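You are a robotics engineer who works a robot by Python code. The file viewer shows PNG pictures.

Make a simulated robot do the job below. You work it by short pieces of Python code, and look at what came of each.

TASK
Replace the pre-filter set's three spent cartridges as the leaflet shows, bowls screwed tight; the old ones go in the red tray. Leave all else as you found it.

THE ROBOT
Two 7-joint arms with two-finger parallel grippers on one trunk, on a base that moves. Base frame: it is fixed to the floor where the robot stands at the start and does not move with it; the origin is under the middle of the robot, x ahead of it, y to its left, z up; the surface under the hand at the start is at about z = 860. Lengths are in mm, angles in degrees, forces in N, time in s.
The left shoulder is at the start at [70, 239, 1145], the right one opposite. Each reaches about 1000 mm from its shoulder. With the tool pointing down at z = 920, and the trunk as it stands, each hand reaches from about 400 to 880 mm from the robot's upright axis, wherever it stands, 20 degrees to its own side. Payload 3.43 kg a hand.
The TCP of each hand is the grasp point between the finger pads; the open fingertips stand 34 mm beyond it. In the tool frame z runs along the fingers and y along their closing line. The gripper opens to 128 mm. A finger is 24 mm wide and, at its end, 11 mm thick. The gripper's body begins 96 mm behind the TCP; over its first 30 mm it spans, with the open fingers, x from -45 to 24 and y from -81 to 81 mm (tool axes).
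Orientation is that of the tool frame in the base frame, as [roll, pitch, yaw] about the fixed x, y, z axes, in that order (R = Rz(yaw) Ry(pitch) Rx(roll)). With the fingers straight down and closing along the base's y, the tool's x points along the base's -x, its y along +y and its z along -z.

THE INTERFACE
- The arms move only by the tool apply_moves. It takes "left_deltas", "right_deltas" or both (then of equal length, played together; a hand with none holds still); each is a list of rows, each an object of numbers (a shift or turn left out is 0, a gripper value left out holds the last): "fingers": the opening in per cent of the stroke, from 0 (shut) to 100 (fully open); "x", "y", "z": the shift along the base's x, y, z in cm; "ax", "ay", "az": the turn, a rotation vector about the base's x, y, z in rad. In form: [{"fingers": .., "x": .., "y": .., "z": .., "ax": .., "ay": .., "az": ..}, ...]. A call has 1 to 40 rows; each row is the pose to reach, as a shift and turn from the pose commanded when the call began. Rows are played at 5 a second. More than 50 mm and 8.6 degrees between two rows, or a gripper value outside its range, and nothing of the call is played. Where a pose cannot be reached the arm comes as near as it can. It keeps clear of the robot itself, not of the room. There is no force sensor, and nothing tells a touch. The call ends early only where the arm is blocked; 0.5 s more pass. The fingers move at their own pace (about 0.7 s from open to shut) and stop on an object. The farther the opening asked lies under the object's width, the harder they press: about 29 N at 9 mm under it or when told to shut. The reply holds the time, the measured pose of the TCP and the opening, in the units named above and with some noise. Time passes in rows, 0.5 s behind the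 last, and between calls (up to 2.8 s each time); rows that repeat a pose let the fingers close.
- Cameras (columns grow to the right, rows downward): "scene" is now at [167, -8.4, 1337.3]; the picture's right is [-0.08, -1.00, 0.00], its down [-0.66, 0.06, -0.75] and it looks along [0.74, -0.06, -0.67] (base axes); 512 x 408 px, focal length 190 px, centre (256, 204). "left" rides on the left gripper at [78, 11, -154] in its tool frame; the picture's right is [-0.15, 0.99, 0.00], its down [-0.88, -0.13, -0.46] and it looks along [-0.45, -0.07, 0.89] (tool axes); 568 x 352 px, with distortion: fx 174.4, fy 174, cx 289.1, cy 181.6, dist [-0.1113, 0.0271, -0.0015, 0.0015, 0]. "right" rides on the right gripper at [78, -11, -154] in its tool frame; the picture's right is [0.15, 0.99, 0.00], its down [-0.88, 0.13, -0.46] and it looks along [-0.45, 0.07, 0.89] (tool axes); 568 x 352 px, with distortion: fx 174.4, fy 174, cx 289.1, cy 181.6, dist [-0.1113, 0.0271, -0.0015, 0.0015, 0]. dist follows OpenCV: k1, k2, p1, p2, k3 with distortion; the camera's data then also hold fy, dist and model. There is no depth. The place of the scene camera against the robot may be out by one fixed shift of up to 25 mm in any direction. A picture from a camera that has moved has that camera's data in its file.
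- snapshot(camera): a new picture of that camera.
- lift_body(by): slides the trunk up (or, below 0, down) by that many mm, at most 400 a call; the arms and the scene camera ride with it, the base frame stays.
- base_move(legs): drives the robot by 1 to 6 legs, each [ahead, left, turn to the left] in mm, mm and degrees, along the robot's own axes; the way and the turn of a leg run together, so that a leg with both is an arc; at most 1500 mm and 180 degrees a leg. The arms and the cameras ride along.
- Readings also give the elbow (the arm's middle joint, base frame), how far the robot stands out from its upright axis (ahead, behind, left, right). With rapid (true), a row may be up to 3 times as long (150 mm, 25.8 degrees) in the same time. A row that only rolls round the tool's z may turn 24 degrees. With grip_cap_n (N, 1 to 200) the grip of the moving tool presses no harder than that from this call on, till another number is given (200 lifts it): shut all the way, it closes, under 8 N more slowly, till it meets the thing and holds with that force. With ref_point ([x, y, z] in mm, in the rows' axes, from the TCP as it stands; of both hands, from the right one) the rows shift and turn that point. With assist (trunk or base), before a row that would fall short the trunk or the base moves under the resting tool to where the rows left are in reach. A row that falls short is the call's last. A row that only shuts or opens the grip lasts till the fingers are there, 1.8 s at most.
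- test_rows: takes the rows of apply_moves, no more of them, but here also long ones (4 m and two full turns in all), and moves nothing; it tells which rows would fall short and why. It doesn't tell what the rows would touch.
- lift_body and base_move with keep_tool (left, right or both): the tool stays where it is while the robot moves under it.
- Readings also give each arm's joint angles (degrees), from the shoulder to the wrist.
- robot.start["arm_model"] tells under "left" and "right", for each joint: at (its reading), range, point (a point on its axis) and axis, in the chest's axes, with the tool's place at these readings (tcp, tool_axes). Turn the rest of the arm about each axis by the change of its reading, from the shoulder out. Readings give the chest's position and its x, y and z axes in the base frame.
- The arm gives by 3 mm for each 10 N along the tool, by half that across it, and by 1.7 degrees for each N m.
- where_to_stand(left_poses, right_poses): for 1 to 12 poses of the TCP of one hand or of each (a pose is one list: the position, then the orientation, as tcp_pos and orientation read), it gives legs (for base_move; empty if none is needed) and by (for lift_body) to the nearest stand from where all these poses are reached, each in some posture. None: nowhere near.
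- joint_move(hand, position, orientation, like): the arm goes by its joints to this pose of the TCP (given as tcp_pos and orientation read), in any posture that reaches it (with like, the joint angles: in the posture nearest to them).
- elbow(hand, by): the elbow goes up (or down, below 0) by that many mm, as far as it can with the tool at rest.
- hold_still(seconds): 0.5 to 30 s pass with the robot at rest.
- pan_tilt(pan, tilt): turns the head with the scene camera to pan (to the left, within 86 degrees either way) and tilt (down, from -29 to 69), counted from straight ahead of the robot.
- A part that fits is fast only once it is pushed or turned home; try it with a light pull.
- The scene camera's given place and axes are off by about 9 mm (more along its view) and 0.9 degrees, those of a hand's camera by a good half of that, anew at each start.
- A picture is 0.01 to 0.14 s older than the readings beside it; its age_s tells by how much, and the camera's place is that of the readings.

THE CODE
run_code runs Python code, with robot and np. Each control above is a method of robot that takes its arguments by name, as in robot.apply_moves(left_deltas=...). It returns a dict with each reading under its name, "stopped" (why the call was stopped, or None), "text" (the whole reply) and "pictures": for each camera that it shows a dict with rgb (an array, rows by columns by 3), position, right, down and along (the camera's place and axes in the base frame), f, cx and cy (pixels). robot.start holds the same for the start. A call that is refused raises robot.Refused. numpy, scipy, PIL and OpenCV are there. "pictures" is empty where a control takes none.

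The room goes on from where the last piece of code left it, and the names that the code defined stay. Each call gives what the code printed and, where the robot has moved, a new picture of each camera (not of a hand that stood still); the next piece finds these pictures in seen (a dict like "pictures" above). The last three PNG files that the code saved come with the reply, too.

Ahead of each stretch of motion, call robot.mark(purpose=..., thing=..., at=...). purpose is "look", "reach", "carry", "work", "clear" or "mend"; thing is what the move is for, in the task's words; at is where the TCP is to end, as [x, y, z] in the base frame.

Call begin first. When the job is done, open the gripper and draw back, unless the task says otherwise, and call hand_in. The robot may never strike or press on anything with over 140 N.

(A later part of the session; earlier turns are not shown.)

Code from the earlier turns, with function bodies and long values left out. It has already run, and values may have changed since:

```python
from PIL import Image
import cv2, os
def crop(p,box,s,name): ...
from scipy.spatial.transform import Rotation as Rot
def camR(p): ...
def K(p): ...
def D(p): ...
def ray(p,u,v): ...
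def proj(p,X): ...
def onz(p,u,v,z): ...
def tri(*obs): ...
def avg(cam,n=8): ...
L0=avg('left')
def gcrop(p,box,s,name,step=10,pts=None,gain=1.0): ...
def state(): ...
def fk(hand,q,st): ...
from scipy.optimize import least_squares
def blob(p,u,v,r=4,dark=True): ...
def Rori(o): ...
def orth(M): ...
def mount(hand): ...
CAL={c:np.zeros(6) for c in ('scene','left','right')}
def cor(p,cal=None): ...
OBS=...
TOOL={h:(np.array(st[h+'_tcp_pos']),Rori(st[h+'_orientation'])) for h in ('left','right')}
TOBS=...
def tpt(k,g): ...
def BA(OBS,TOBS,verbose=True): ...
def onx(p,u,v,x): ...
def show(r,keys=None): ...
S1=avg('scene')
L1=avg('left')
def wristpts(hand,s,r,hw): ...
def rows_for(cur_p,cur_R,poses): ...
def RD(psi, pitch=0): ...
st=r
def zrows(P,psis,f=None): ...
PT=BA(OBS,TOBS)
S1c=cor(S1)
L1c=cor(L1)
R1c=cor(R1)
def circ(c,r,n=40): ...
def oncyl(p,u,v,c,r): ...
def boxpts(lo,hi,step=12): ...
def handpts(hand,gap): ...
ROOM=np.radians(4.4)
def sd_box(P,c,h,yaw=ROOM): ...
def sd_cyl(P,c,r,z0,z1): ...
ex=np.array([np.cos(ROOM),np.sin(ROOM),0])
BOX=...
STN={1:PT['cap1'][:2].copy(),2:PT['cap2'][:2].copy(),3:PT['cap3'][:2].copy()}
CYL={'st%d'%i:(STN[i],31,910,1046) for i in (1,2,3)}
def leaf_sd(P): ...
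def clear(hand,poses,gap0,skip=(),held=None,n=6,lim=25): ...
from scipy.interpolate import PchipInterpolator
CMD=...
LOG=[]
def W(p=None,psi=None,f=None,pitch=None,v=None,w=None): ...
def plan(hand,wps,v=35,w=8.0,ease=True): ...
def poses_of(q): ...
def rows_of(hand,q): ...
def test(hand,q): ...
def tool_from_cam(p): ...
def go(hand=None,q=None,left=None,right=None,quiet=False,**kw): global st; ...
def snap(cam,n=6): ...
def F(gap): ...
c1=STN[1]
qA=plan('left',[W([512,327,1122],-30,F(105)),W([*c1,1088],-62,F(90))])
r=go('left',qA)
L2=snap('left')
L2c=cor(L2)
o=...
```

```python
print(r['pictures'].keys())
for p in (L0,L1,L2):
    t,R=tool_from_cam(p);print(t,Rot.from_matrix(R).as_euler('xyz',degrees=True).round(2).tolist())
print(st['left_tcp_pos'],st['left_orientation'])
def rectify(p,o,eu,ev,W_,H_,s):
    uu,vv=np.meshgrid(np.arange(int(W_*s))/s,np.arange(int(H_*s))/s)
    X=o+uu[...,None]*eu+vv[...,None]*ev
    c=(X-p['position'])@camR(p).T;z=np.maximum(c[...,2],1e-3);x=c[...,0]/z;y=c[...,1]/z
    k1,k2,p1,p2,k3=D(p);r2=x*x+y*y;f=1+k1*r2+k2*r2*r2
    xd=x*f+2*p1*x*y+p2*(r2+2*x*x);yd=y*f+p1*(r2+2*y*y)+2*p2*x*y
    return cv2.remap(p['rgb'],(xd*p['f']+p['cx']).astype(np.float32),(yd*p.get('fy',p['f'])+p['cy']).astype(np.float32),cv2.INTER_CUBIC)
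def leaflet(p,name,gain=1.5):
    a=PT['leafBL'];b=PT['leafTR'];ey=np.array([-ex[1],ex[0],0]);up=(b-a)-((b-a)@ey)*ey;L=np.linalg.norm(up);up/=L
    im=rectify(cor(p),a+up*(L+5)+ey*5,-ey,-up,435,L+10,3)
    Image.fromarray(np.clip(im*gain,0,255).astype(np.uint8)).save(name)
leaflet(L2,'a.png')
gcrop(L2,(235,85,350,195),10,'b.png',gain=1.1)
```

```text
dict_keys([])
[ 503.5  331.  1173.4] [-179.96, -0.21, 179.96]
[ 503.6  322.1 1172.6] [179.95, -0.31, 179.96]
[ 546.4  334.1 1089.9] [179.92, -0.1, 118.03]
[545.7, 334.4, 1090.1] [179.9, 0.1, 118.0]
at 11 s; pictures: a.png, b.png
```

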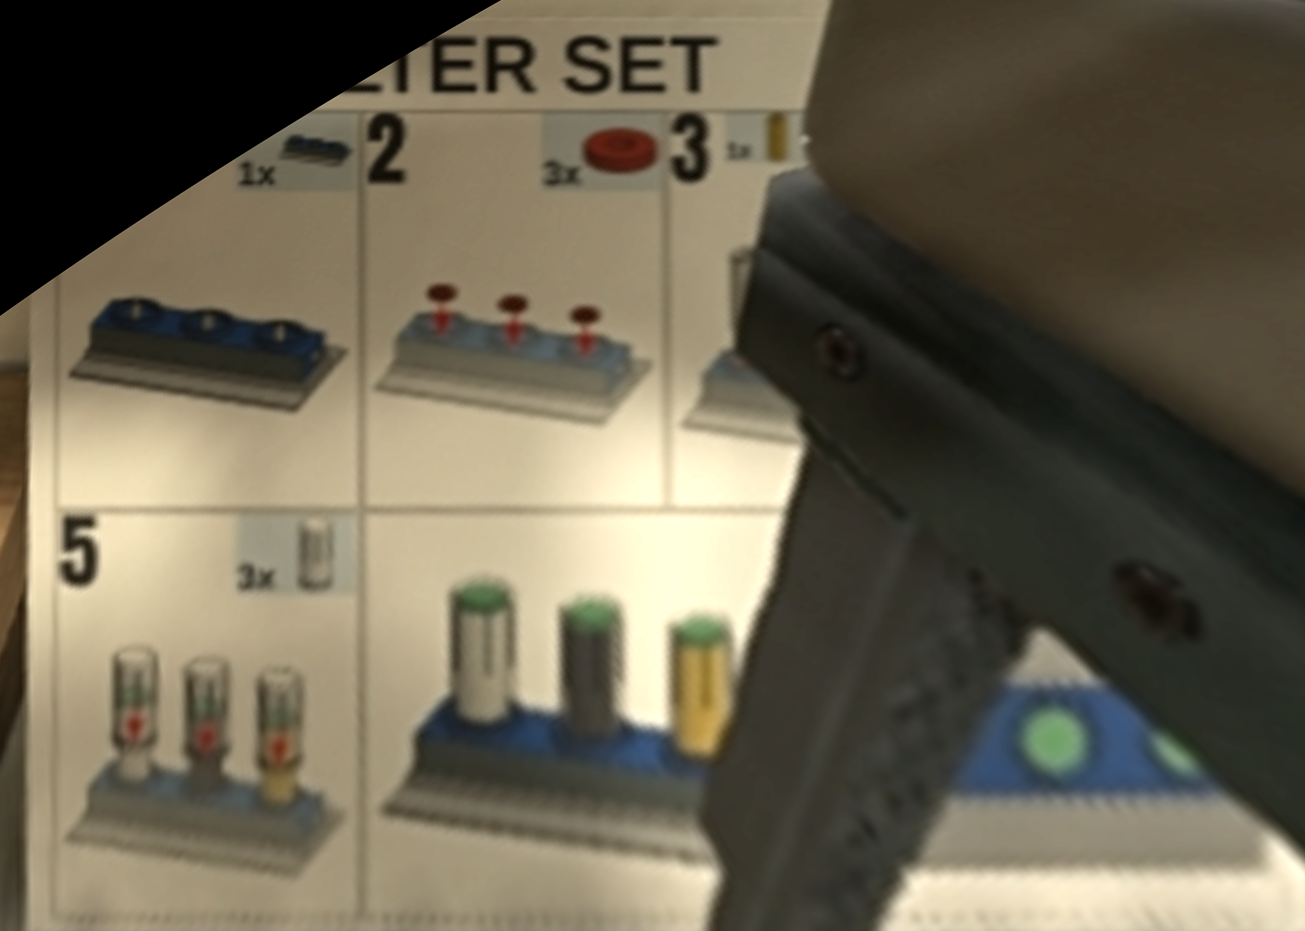

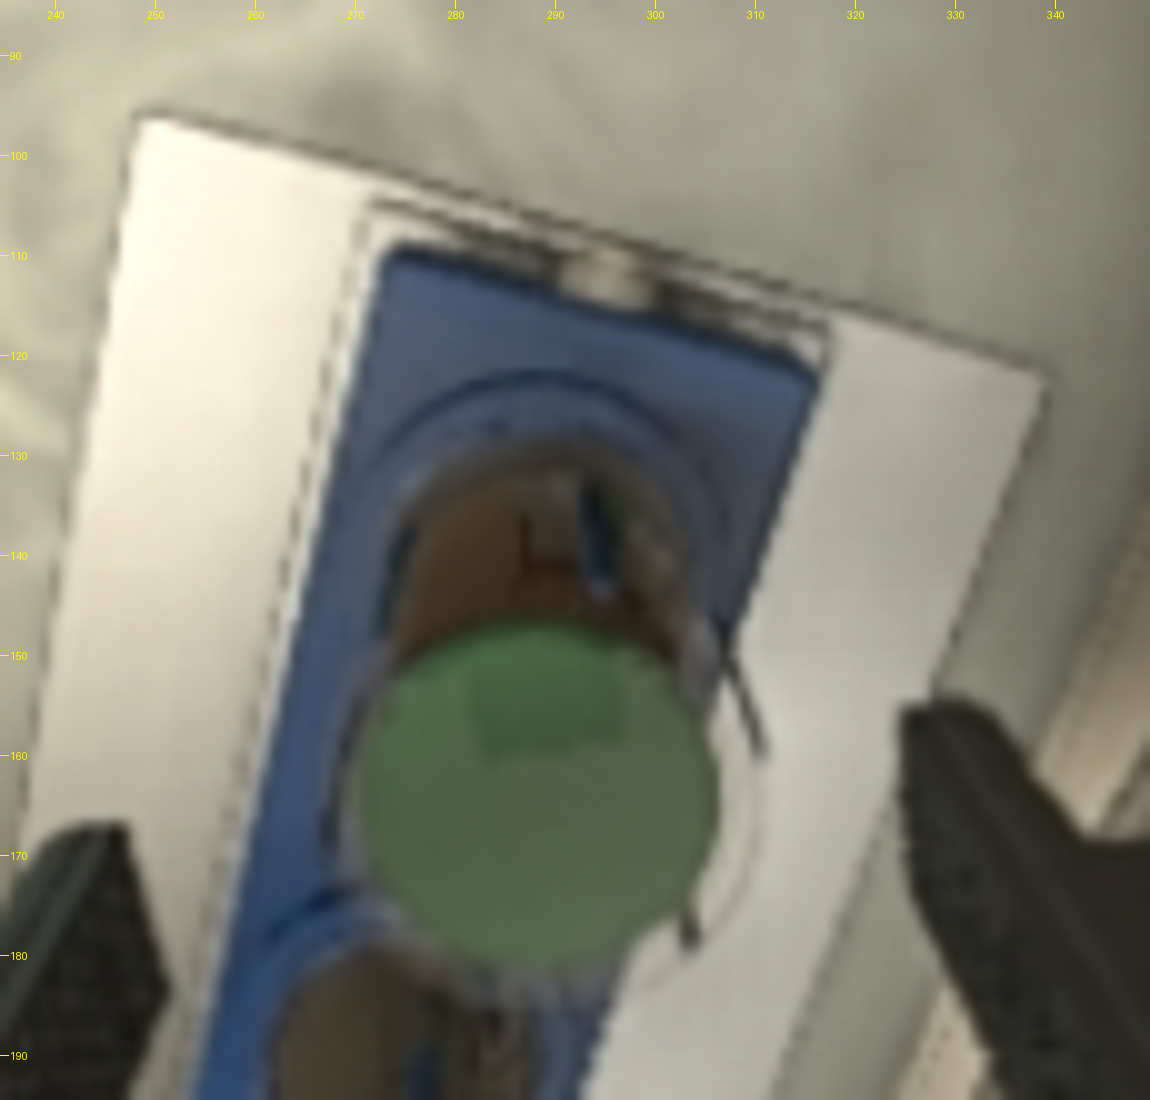

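```python
OBS['plate_fl']+=[(L2,248.2,95.5)];OBS['blue_fl']+=[(L2,272.8,109.2)];OBS['cap1']+=[(L2,288.3,163.7)]
OBS['plate_bl']=[(L2,339.6,122.3),(L0,317.5,172.5),(L1,320.5,172.3)]
OBS['leafBL']+=[(L2,378.5,59.5)]
PT=BA(OBS,TOBS)
for k in ('cap1','cap2','cap3','plate_fl','plate_bl','yel','blk','wh'): print(k,PT[k])
c1=PT['cap1'][:2]+[1.5,-0.4]
q=plan('left',[W([*c1,1040],-100),W([*c1,978],-205.6,F(84))])
print(len(q),clear('left',poses_of(q),90))
tt=test('left',q);print(tt)
if 'every' in tt:
    r=go('left',q)
    L3=snap('left');L3c=cor(L3);print(tool_from_cam(L3)[0])
    o=np.vstack([circ(PT[k],23) for k in ('cap1','cap2','cap3')]+[circ([*PT[k][:2],920],34) for k in ('cap1','cap2','cap3')])
    gcrop(L3,(100,40,480,270),3.5,'a.png',gain=1.3,pts=proj(L3c,o))
```

```text
{'scene': [-11.14, -16.49, -19.71, 0.12, 0.1, 0.37], 'left': [1.7, 0.39, -2.43, 0.39, 0.18, 0.01], 'right': [1.83, -1.7, -4.39, -0.08, 0.32, 0.24]} [  21.7   29.2   53.4 -103.    10.6]
('tray_fr', 'left') [-0.1  1.9]
('right+t', 'scene') [ 1.1 -1.8]
('right-t', 'scene') [-1.4 -0.8]
cap1 [ 547.6  334.2 1038.4]
cap2 [ 556.2  229.9 1038.2]
cap3 [ 563.5  125.9 1039. ]
plate_fl [444.3 384.5 864. ]
plate_bl [642.2 398.2 859.5]
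yel [551.1 -95.4 976.5]
blk [623.1 -71.1 976.8]
wh [ 653.2 -145.1  976.8]
19 {('finger', 'st1'): (10.5, 18), ('wrist', 'teal1'): (8.1, 5), ('cam', 'shelf'): (23.8, 6), ('finger', 'st2'): (11.1, 12), ('body', 'st1'): (17.0, 18), ('body', 'st2'): (19.9, 17)}
every row is in reach
left t 15.3 cmd [549.1 333.8 978. ] -205.6 err [-1.9  0.8  3.3] [0.27, 0.09, -0.0] camerr None gap 84.1 q [83.9, 37.2, -99.4, 111.2, 80.4, -79.7, -130.3] elbow [431.7, 643.9, 1286.2]
[547.  335.  980.1]
at 15 s; pictures: scene, left, a.png
```

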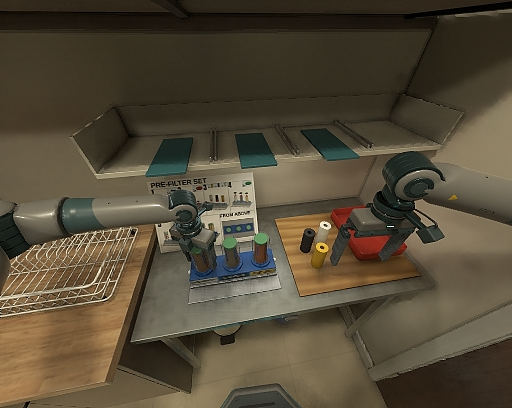

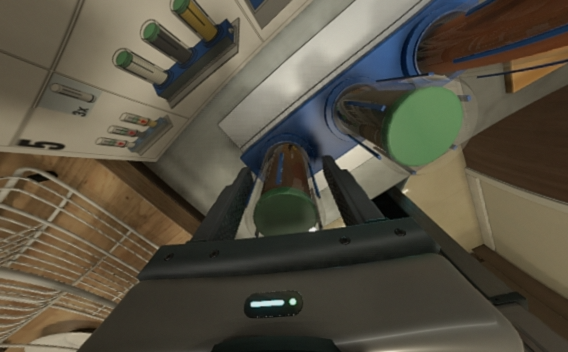

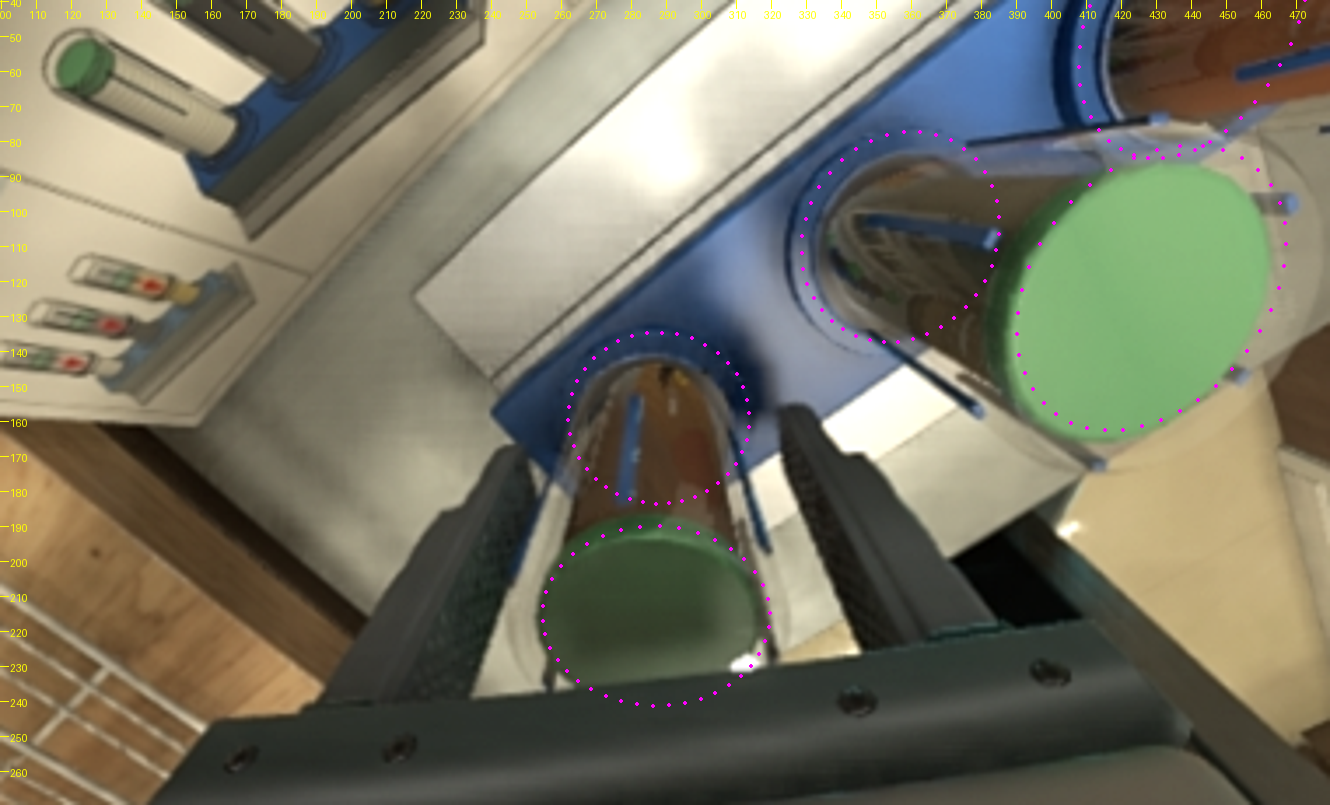

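```python
gcrop(L3,(200,105,345,250),8,'a.png',gain=1.5)
gcrop(L3,(310,0,500,190),6,'b.png',gain=1.2)
leaflet(L3,'c.png',1.3)
```

```text
at 15 s; pictures: a.png, b.png, c.png
```

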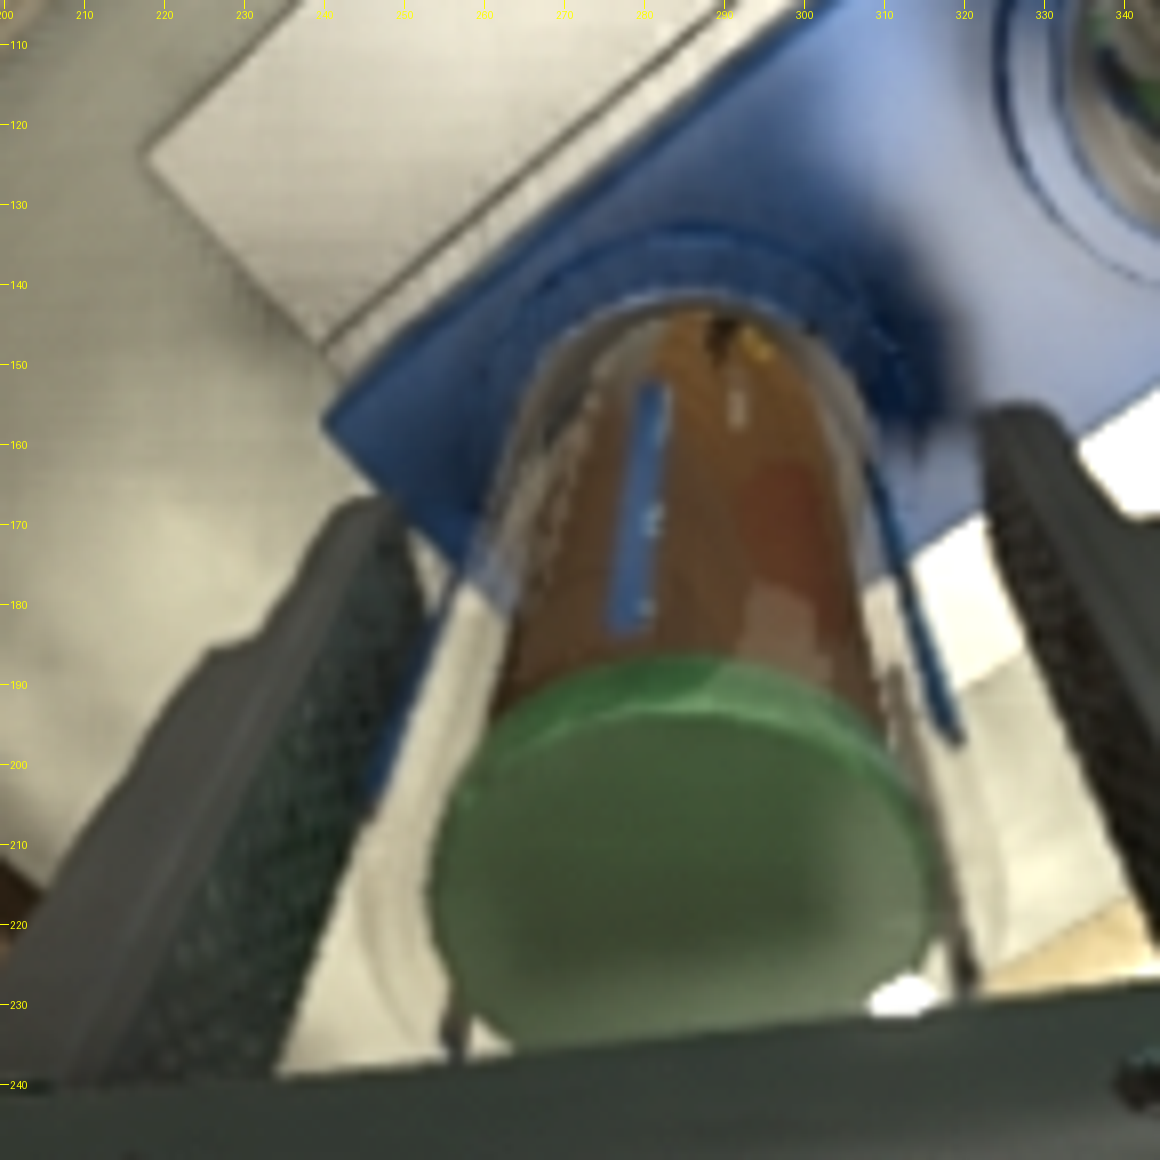

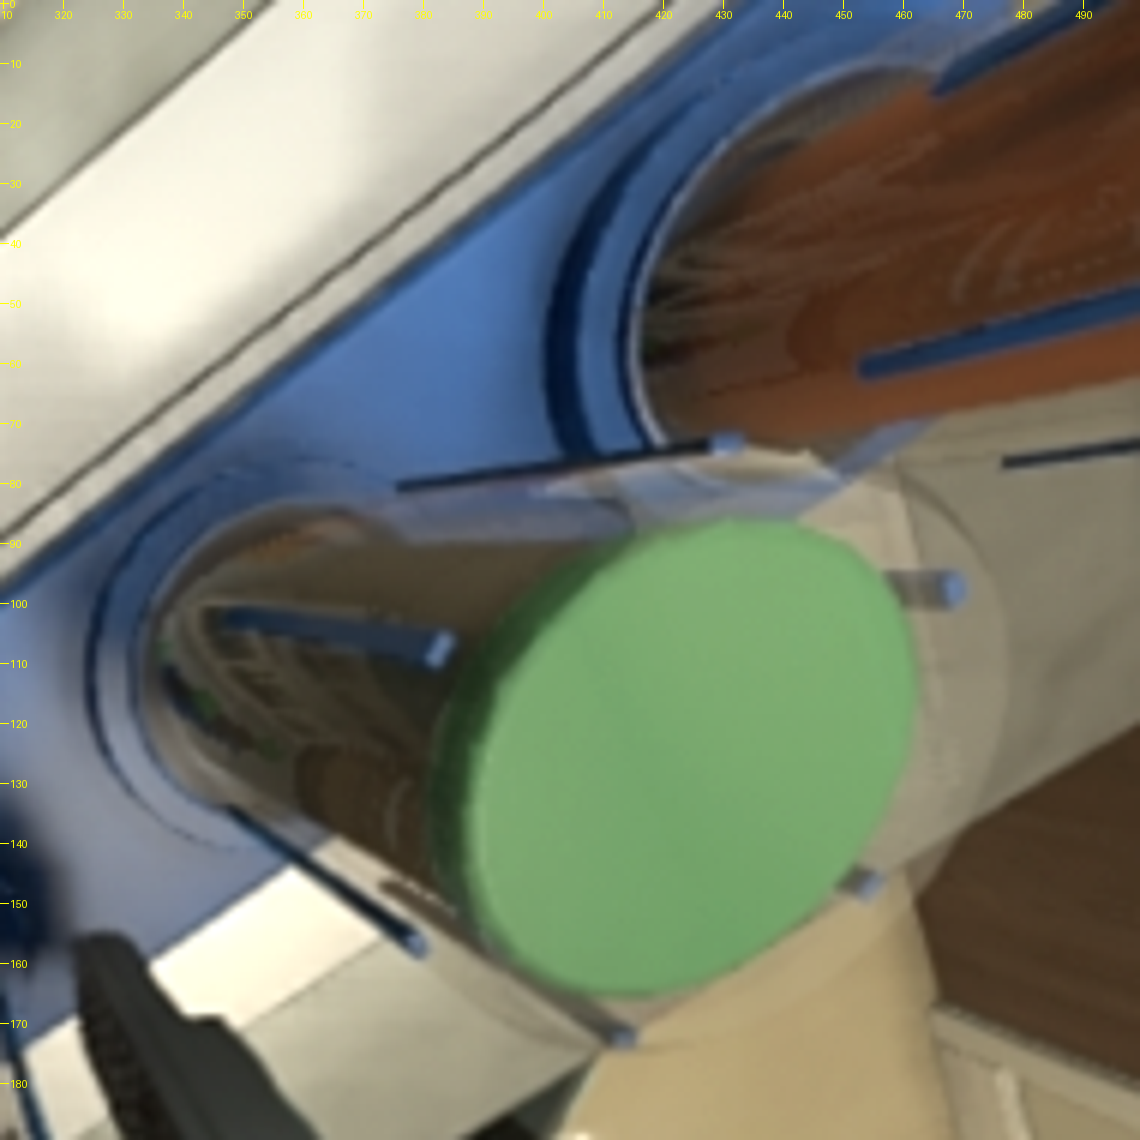

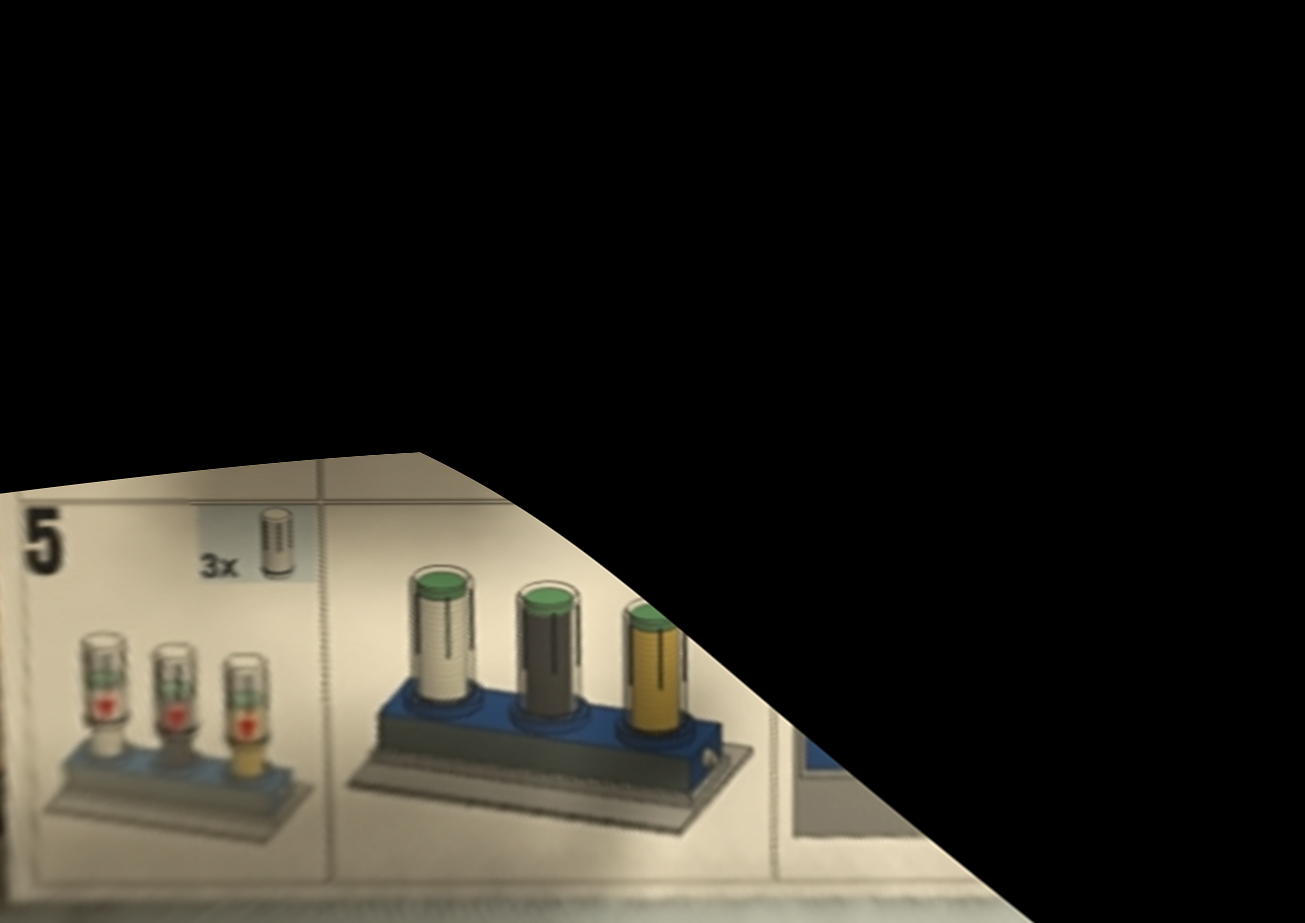

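```python
from scipy.ndimage import map_coordinates
def fproj(q,X):
    c=(np.atleast_2d(X)-q['position'])@np.array([q['right'],q['down'],q['along']]).T;x=c[:,0]/c[:,2];y=c[:,1]/c[:,2]
    k1,k2,p1,p2,k3=D(q);r2=x*x+y*y;f=1+k1*r2+k2*r2*r2
    return np.c_[(x*f+2*p1*x*y+p2*(r2+2*x*x))*q['f']+q['cx'],(y*f+p1*(r2+2*y*y)+2*p2*x*y)*q.get('fy',q['f'])+q['cy']]
def cpt(c,r,t): return np.array(c)+np.c_[r*np.cos(t),r*np.sin(t),0*t]
def edges(p,c,r,a0=0,a1=360,n=24,win=3,pc=None,key=None,sign=0):
    """edge points near the projected circle; key: rgb weights (default: colour gradient)"""
    q=pc or cor(p);t=np.radians(np.linspace(a0,a1,n,endpoint=(a1-a0)<360))
    u=fproj(q,cpt(c,r,t));u2=fproj(q,cpt(c,r,t+.01));T=u2-u;T/=np.linalg.norm(T,axis=1)[:,None]
    N=np.c_[T[:,1],-T[:,0]];cc=fproj(q,np.array(c,float));N*=np.sign(((u-cc)*N).sum(1))[:,None]
    s=np.arange(-win-1,win+1.01,.1);img=p['rgb'].astype(float);out=[]
    for ui,ni,ti,tt in zip(u,N,T,t):
        prof=np.mean([[map_coordinates(img[...,k],(ui[1]+s*ni[1]+o*ti[1],ui[0]+s*ni[0]+o*ti[0]),order=1,mode='nearest') for k in range(3)] for o in (-.7,0,.7)],0)
        g=prof[:,14:]-prof[:,:-14];sm=s[7:-7]
        if key is not None: m=np.array(key)@g;m=np.abs(m) if sign==0 else np.clip(sign*m,0,None)
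        else: m=np.linalg.norm(g,axis=0)
        i=m.argmax()
        if m[i]<4 or i==0 or i==len(m)-1: continue
        w=np.clip(m-0.6*m[i],0,None)*(np.abs(sm-sm[i])<1.3);e=(w*sm).sum()/w.sum()
        out.append(np.r_[ui+e*ni,tt])
    return np.array(out)
def cres(q,c,r,E):
    t=E[:,2].copy()
    for _ in range(2):
        u=fproj(q,cpt(c,r,t));T=(fproj(q,cpt(c,r,t+.01))-u)/.01;t=t+np.clip(((E[:,:2]-u)*T).sum(1)/(T*T).sum(1),-.5,.5)
    u=fproj(q,cpt(c,r,t));T=fproj(q,cpt(c,r,t+.01))-u;T/=np.linalg.norm(T,axis=1)[:,None]
    d=E[:,:2]-u;return d[:,0]*T[:,1]-d[:,1]*T[:,0]
# model parameters
M=dict(x=556.,y=230.,ang=4.4,sp=104.3,zcap=1037.,rcap=22.5,rrib=28.,zrt=1035.,zrb=976.,ph=34.4,zcol=918.,rcol=35.,rin=28.)
def stn(i,m=None):
    m=m or M;a=np.radians(m['ang']);return np.array([m['x'],m['y']])+(2-i)*m['sp']*np.array([-np.sin(a),np.cos(a)])
def rib(i,k,top,m=None):
    m=m or M;a=np.radians(m['ph']+60*k);return np.r_[stn(i,m)+m['rrib']*np.array([np.cos(a),np.sin(a)]),m['zrt'] if top else m['zrb']]
MOBS=[] # (pic,fn,uv,sigma)
def addrib(p,i,uv,top=True,sg=.6):
    q=cor(p);k=int(np.argmin([np.linalg.norm(fproj(q,rib(i,k,top))[0]-uv) for k in range(6)]))
    MOBS.append((p,lambda m,i=i,k=k,top=top:rib(i,k,top,m),uv,sg))
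for uv in [(382.6,107.5),(430.5,73),(468,97.7),(454,146.7),(413.3,172.4),(378.7,156.7)]: addrib(L3,2,uv)
for uv in [(278,182.5),(318.5,196.5),(245.5,205.5),(320.5,227)]: addrib(L3,1,uv,sg=1)
for uv in [(294.4,143.3),(310.6,159.5),(303.5,178.8)]: addrib(L2,1,uv)
addrib(L3,2,(376,80.5),False,1);addrib(L3,2,(348,134.3),False,1);addrib(L3,1,(281.2,152.5),False,1);addrib(L3,3,(453,60.5),False,1);addrib(L3,3,(465,14),False,1);addrib(L3,3,(477,76.5),False,1)
for p,uv in [(S1,(257.7,203)),(L1,(196,178))]: addrib(p,3,uv)
for i in (1,2,3):
    for p,u,v in OBS.pop('cap%d'%i): MOBS.append((p,lambda m,i=i:np.r_[stn(i,m),m['zcap']],(u,v),.5))
OBS['plate_bl']+=[(L3,217.5,124.2)];OBS['leafBL']+=[(L3,156.7,161.5)]
OBS['blue_bl']=[(L3,239.7,157.5),(L2,316.5,122.5),(L1,316.7,161.3)]
COBS=[] # (pic,fn->(c,r),E,sigma)
def addcirc(p,fn,sg=1.0,**kw):
    c,r=fn(M);E=edges(p,c,r,**kw);COBS.append((p,fn,E,sg));return E
capf=lambda i:(lambda m:(np.r_[stn(i,m),m['zcap']],m['rcap']))
def BA2(verbose=True):
    names=list(OBS);mk=list(M)
    X0=[tri(*[(cor(p),u,v) for p,u,v in OBS[n]])[0] for n in names]
    pics={}
    for n in names:
        for p,_,_ in OBS[n]: pics[id(p)]=p
    for o in MOBS+COBS+TOBS: pics[id(o[0])]=o[0]
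    ids=list(pics);nP=len(ids)
    x0=np.r_[CAL['scene'],CAL['left'],CAL['right'],[22,29,53,-103,10.5],[M[k] for k in mk],np.zeros(6*nP),np.ravel(X0)]
    n0=23+len(mk)
    RR={i:orth(camR(pics[i])) for i in ids}
    def cams(x):
        cal=dict(scene=x[:6],left=x[6:12],right=x[12:18]);C={}
        for j,i in enumerate(ids):
            p=pics[i];c=cal[p['cam']]+x[n0+6*j:n0+6*j+6];q=dict(p);q['position']=p['position']+RR[i].T@c[:3]
            q['right'],q['down'],q['along']=cv2.Rodrigues(np.radians(c[3:]))[0].T@RR[i];C[i]=q
        return C
    def res(x,det=False):
        g=x[18:23];m=dict(zip(mk,x[23:n0]));X=x[n0+6*nP:].reshape(-1,3);C=cams(x);r=[];lab=[]
        for n,Xi in zip(names,X):
            for p,u,v in OBS[n]: r.append((fproj(C[id(p)],Xi)[0]-[u,v])/0.5);lab.append((n,p['cam']))
        for p,h,k,uv in TOBS:
            t,R=TOOL[h] if p['cam']=='scene' else tool_from_cam(p);r.append((fproj(C[id(p)] if p['cam']=='scene' else cor(p,dict(left=x[6:12],right=x[12:18])),t+R@tpt(k,g))[0]-uv)/(1.0 if k[1] in 'abt' else 0.7));lab.append((h+k,p['cam']))
        for j,(p,fn,uv,sg) in enumerate(MOBS): r.append((fproj(C[id(p)],fn(m))[0]-uv)/sg);lab.append(('M',j,p['cam']))
        for j,(p,fn,E,sg) in enumerate(COBS): r.append(cres(C[id(p)],*fn(m),E)/sg);lab.append(('C',j,p['cam']))
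        if det: return r,lab
        return np.r_[np.concatenate(r),x[:3]/15,x[3:6]/.7,x[6:9]/4,x[9:12]/.4,x[12:15]/4,x[15:18]/.4,(g[0]-23)/2,(x[n0:n0+6*nP].reshape(-1,6)/[.4,.4,.4,.08,.08,.08]).ravel(),(x[23:n0]-x0[23:n0])/30]
    s=least_squares(res,x0,loss='soft_l1',max_nfev=25,x_scale='jac');x=s.x
    CAL.update(scene=x[:6],left=x[6:12],right=x[12:18]);M.update(zip(mk,x[23:n0]))
    sd=np.sqrt(np.diag(np.linalg.inv(s.jac.T@s.jac)))
    if verbose:
        print({k:np.round(v,2).tolist() for k,v in CAL.items()},x[18:23]);print('sd',np.round(sd[:18],2).tolist())
        print({k:(round(float(M[k]),2),round(float(e),2)) for k,e in zip(mk,sd[23:n0])})
        for a,b in zip(*res(x,True)):
            if np.sqrt(np.mean(a**2))>1.2: print(b,a if len(a)<3 else np.sqrt(np.mean(a**2)))
    return dict(zip(names,x[n0+6*nP:].reshape(-1,3)))
import time;t0=time.time()
PT.update(BA2());print(time.time()-t0)
G=(-.5,1,-.5)
E1=addcirc(L3,capf(2),a0=95,a1=300,n=16,key=G,sign=-1)
E2=addcirc(L2,capf(1),a0=170,a1=400,n=14,key=G,sign=-1)
E3=addcirc(L3,capf(1),a0=60,a1=110,n=5,key=G,sign=-1);E4=addcirc(L3,capf(1),a0=200,a1=250,n=5,key=G,sign=-1)
gcrop(L3,(230,60,480,250),5,'a.png',gain=1.3,pts=np.vstack([E1,E3,E4])[:,:2])
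gcrop(L2,(235,85,350,195),7,'b.png',gain=1.1,pts=E2[:,:2])
```

```text
{'scene': [-10.49, -16.26, -19.07, 0.08, 0.01, 0.38], 'left': [2.19, -1.85, -3.41, 0.1, 0.27, 0.11], 'right': [1.57, -3.48, -2.85, -0.25, 0.35, 0.23]} [  22.    29.4   53.8 -102.7   10.6]
sd [1.12, 1.51, 1.13, 0.18, 0.13, 0.11, 0.35, 0.7, 0.93, 0.16, 0.1, 0.13, 0.34, 0.77, 1.0, 0.21, 0.13, 0.13]
{'x': (556.17, 0.47), 'y': (230.43, 0.48), 'ang': (4.36, 0.21), 'sp': (104.58, 0.44), 'zcap': (1037.24, 1.12), 'rcap': (22.5, 30.0), 'rrib': (29.19, 0.19), 'zrt': (1035.52, 1.03), 'zrb': (972.6, 1.28), 'ph': (34.3, 0.32), 'zcol': (918.0, 30.0), 'rcol': (35.0, 30.0), 'rin': (28.0, 30.0)}
('right+t', 'scene') [ 1.2 -2. ]
('M', 25, 'left') [-0.2  2.1]
30.80175542831421
Traceback (most recent call last):
  File "code23", line 95, in <module>
    gcrop(L3,(230,60,480,250),5,'a.png',gain=1.3,pts=np.vstack([E1,E3,E4])[:,:2])
                                                     ~~~~~~~~~^^^^^^^^^^^^
ValueError: all the input array dimensions except for the concatenation axis must match exactly, but along dimension 1, the array at index 0 has size 3 and the array at index 1 has size 0
at 15 s; pictures: none, as the robot has not moved
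```

```python
COBS=[c for c in COBS if len(c[2])]
print([len(c[2]) for c in COBS])
MOBS.pop(25)
gcrop(L3,(230,60,480,250),5,'a.png',gain=1.3,pts=np.vstack([c[2] for c in COBS if c[0] is L3])[:,:2])
gcrop(L2,(235,85,350,195),7,'b.png',gain=1.1,pts=E2[:,:2])
PT.update(BA2())
for i in (1,2,3): STN[i]=stn(i);print(i,STN[i])
print(tool_from_cam(L3)[0],st['left_tcp_pos'])
```

```text
[16, 14, 2]
{'scene': [-10.44, -15.9, -19.03, 0.14, 0.01, 0.4], 'left': [2.23, -2.13, -3.44, 0.04, 0.25, 0.11], 'right': [1.59, -3.74, -2.88, -0.32, 0.36, 0.23]} [  22.2   29.4   53.8 -102.6   10.6]
sd [1.12, 1.45, 1.13, 0.17, 0.13, 0.1, 0.34, 0.67, 0.92, 0.15, 0.1, 0.13, 0.34, 0.73, 1.0, 0.2, 0.13, 0.13]
{'x': (556.19, 0.47), 'y': (230.26, 0.47), 'ang': (4.31, 0.2), 'sp': (104.52, 0.42), 'zcap': (1037.79, 0.95), 'rcap': (23.04, 0.23), 'rrib': (29.19, 0.19), 'zrt': (1035.37, 0.96), 'zrb': (972.41, 1.17), 'ph': (34.33, 0.31), 'zcol': (918.0, 30.0), 'rcol': (35.0, 30.0), 'rin': (28.0, 30.0)}
('right+t', 'scene') [ 1.2 -2. ]
('C', 2, 'left') [ 2.  -0.2]
1 [548.3 334.5]
2 [556.2 230.3]
3 [564. 126.]
[547.  335.  980.1] [547.2, 334.6, 981.3]
at 15 s; pictures: a.png, b.png
```

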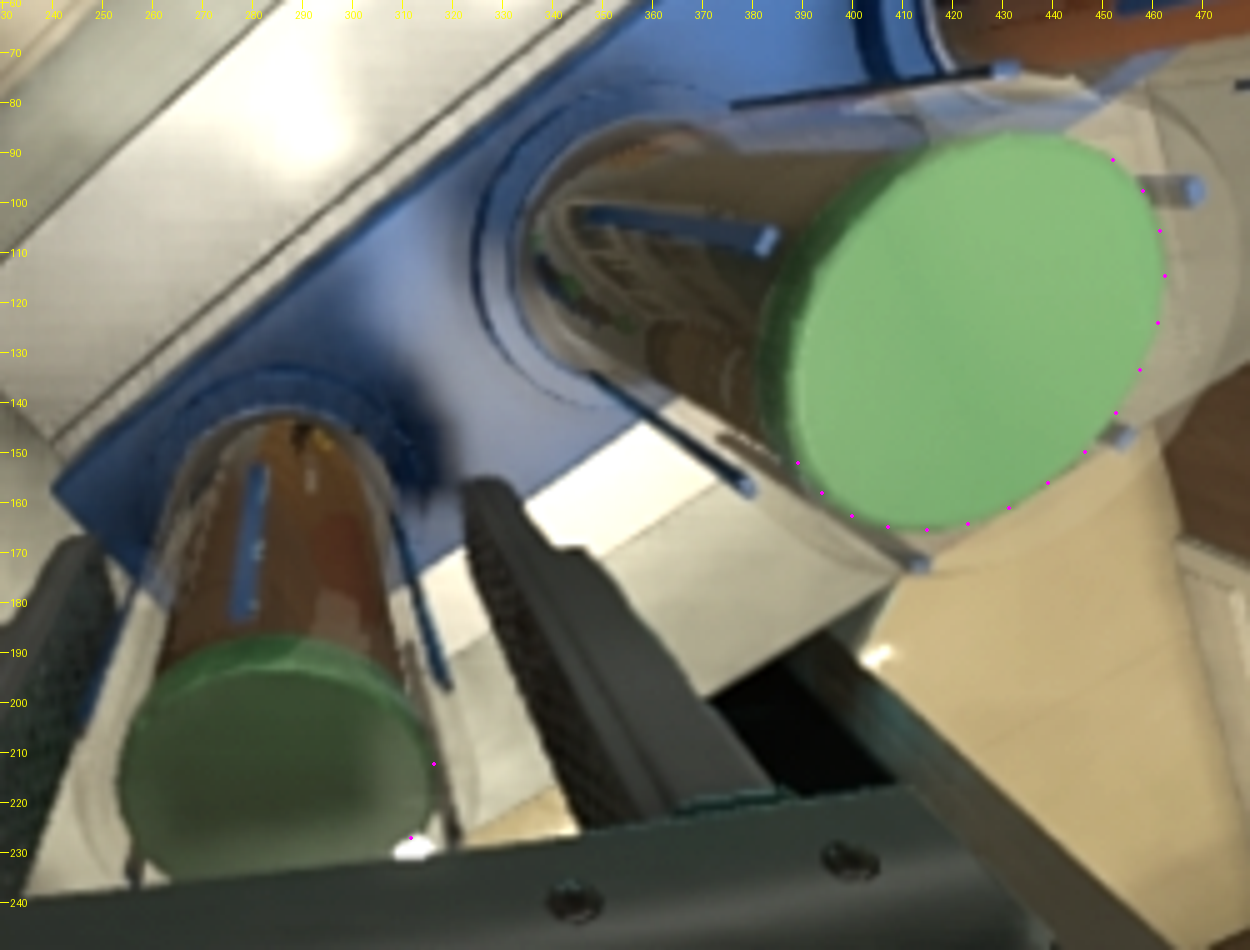

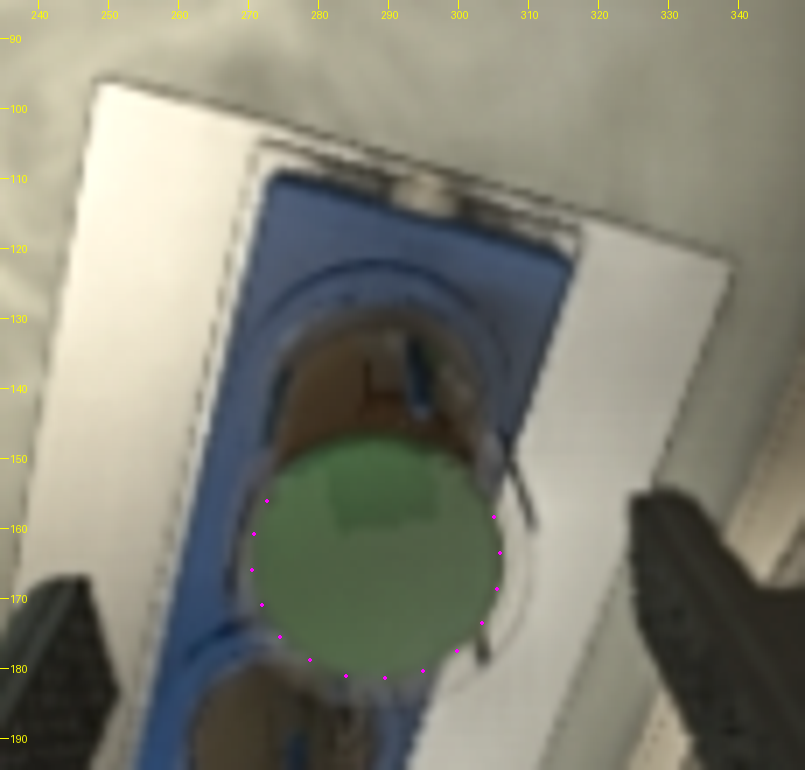

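```python
COBS.pop(2)
CMD['left']['p']+=np.array([-2,0.9,2.6])
for i in (1,2,3): CYL['st%d'%i]=(STN[i],31,910,1046)
def Q(hand,*rows):
    c=CMD[hand];cur=np.r_[c['p'],c['psi'],c['pitch'],c['f']];out=[]
    for k in rows:
        cur=cur.copy()
        if 'p' in k: cur[:3]=k['p']
        if 'dz' in k: cur[2]+=k['dz']
        if 'z' in k: cur[2]=k['z']
        if 'psi' in k: cur[3]=k['psi']
        if 'f' in k: cur[5]=k['f']
        out.append(cur)
    return np.array(out)
z=CMD['left']['p'][2]
r=go('left',Q('left',dict(p=[*STN[1],z],f=F(62)),dict(f=0)))
L4=snap('left')
robot.mark(purpose='work',thing='unscrew left bowl',at=[548,334,981])
r=go('left',Q('left',dict(psi=-200),dict(psi=-191),dict(psi=-181)))
L5=snap('left')
def modelpts():
    o=[PT[k] for k in ('plate_fl','plate_fr','plate_bl','blue_fl','blue_fr','blue_bl')]+[rib(i,k,t) for i in (1,2,3) for k in range(6) for t in (0,1)]
    return np.array(o)
gcrop(L4,(150,40,480,270),4,'a.png',gain=1.3,pts=fproj(cor(L4),modelpts()))
gcrop(L5,(150,40,480,270),4,'b.png',gain=1.3,pts=fproj(cor(L5),modelpts()))
```

```text
left t 16.2 cmd [548.3 334.5 980.6] -205.6 err [-0.5  0.9 -0.1] [0.27, 0.09, -0.0] camerr None gap 57.8 q [83.8, 37.0, -99.4, 110.9, 80.5, -79.7, -130.6] elbow [428.1, 646.1, 1284.7]
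left t 17.4 cmd [548.3 334.5 980.6] -181.0 err [-0.6  0.5  0.1] [0.1, 0.2, -0.4] camerr None gap 57.8 q [82.5, 37.2, -97.5, 110.9, 80.0, -81.1, -106.7] elbow [425.1, 646.4, 1277.9]
at 17 s; pictures: scene, left, a.png, b.png
```

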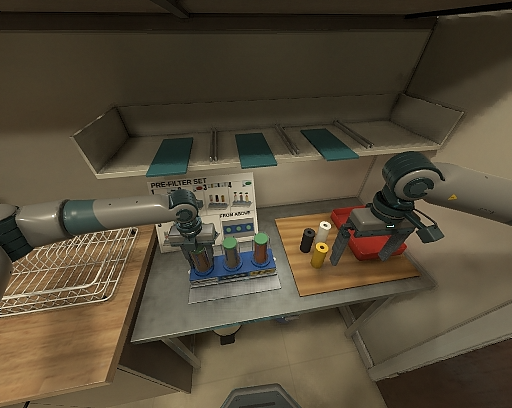

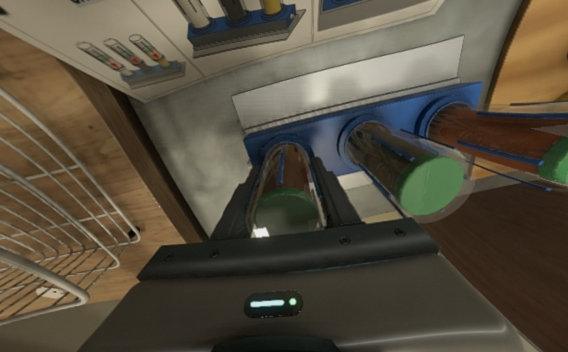

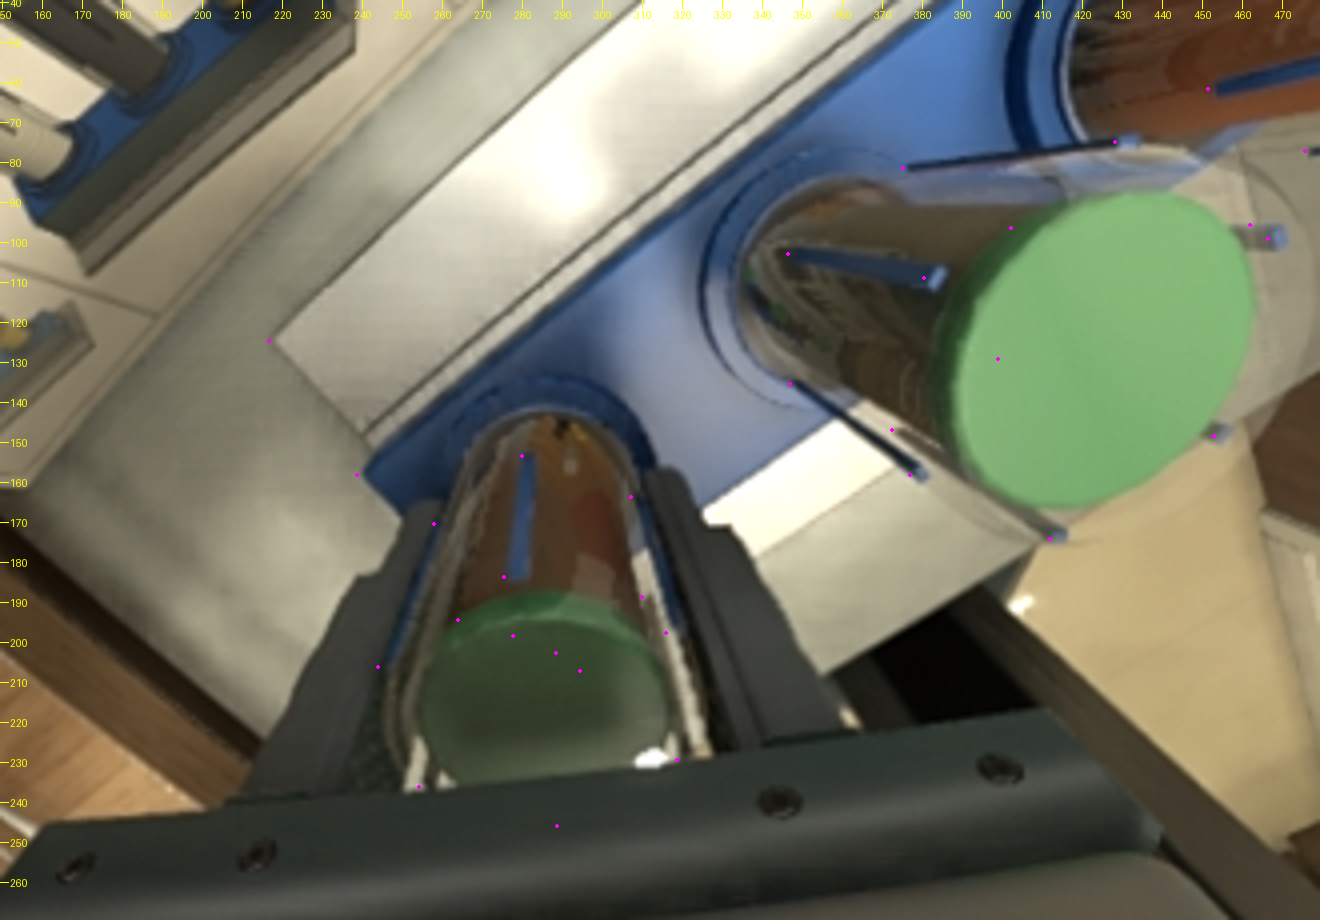

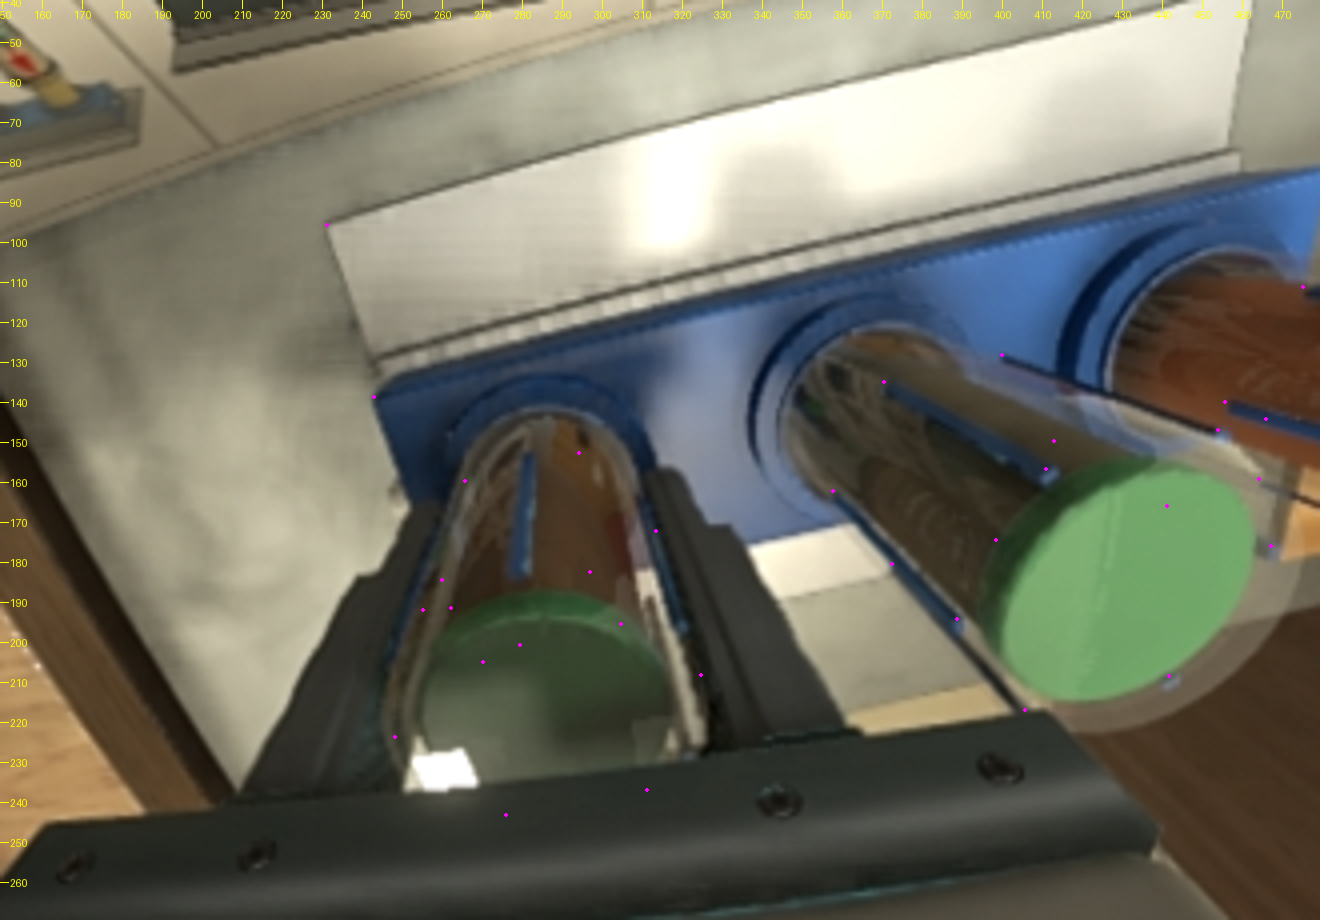

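```python
def roll(hand,psi,dz=0,step=20):
    c=CMD[hand];n=int(np.ceil(abs(psi-c['psi'])/step));t=np.arange(1,n+1)/n
    return np.array([np.r_[c['p']+[0,0,dz*x],c['psi']+(psi-c['psi'])*x,c['pitch'],c['f']] for x in t])
q=roll('left',-85,1.2)
print(test('left',q))
try:
    r=go('left',q)
except robot.Refused as e:
    print('refused',e); r=go('left',roll('left',-85,1.2,8.4))
L6=snap('left');print(tool_from_cam(L6)[0])
gcrop(L6,(150,40,480,270),4,'a.png',gain=1.3,pts=fproj(cor(L6),modelpts()))
leaflet(L6,'b.png')
```

```text
every row is in reach
left t 18.9 cmd [548.3 334.5 981.8] -85.0 err [-0.3 -2.2 -0.6] [-0.22, 0.18, -0.3] camerr None gap 57.8 q [78.9, 37.7, -92.2, 111.0, 78.5, -84.6, -11.4] elbow [420.6, 649.1, 1254.6]
[547.8 333.4 981.6]
at 19 s; pictures: scene, left, a.png, b.png
```

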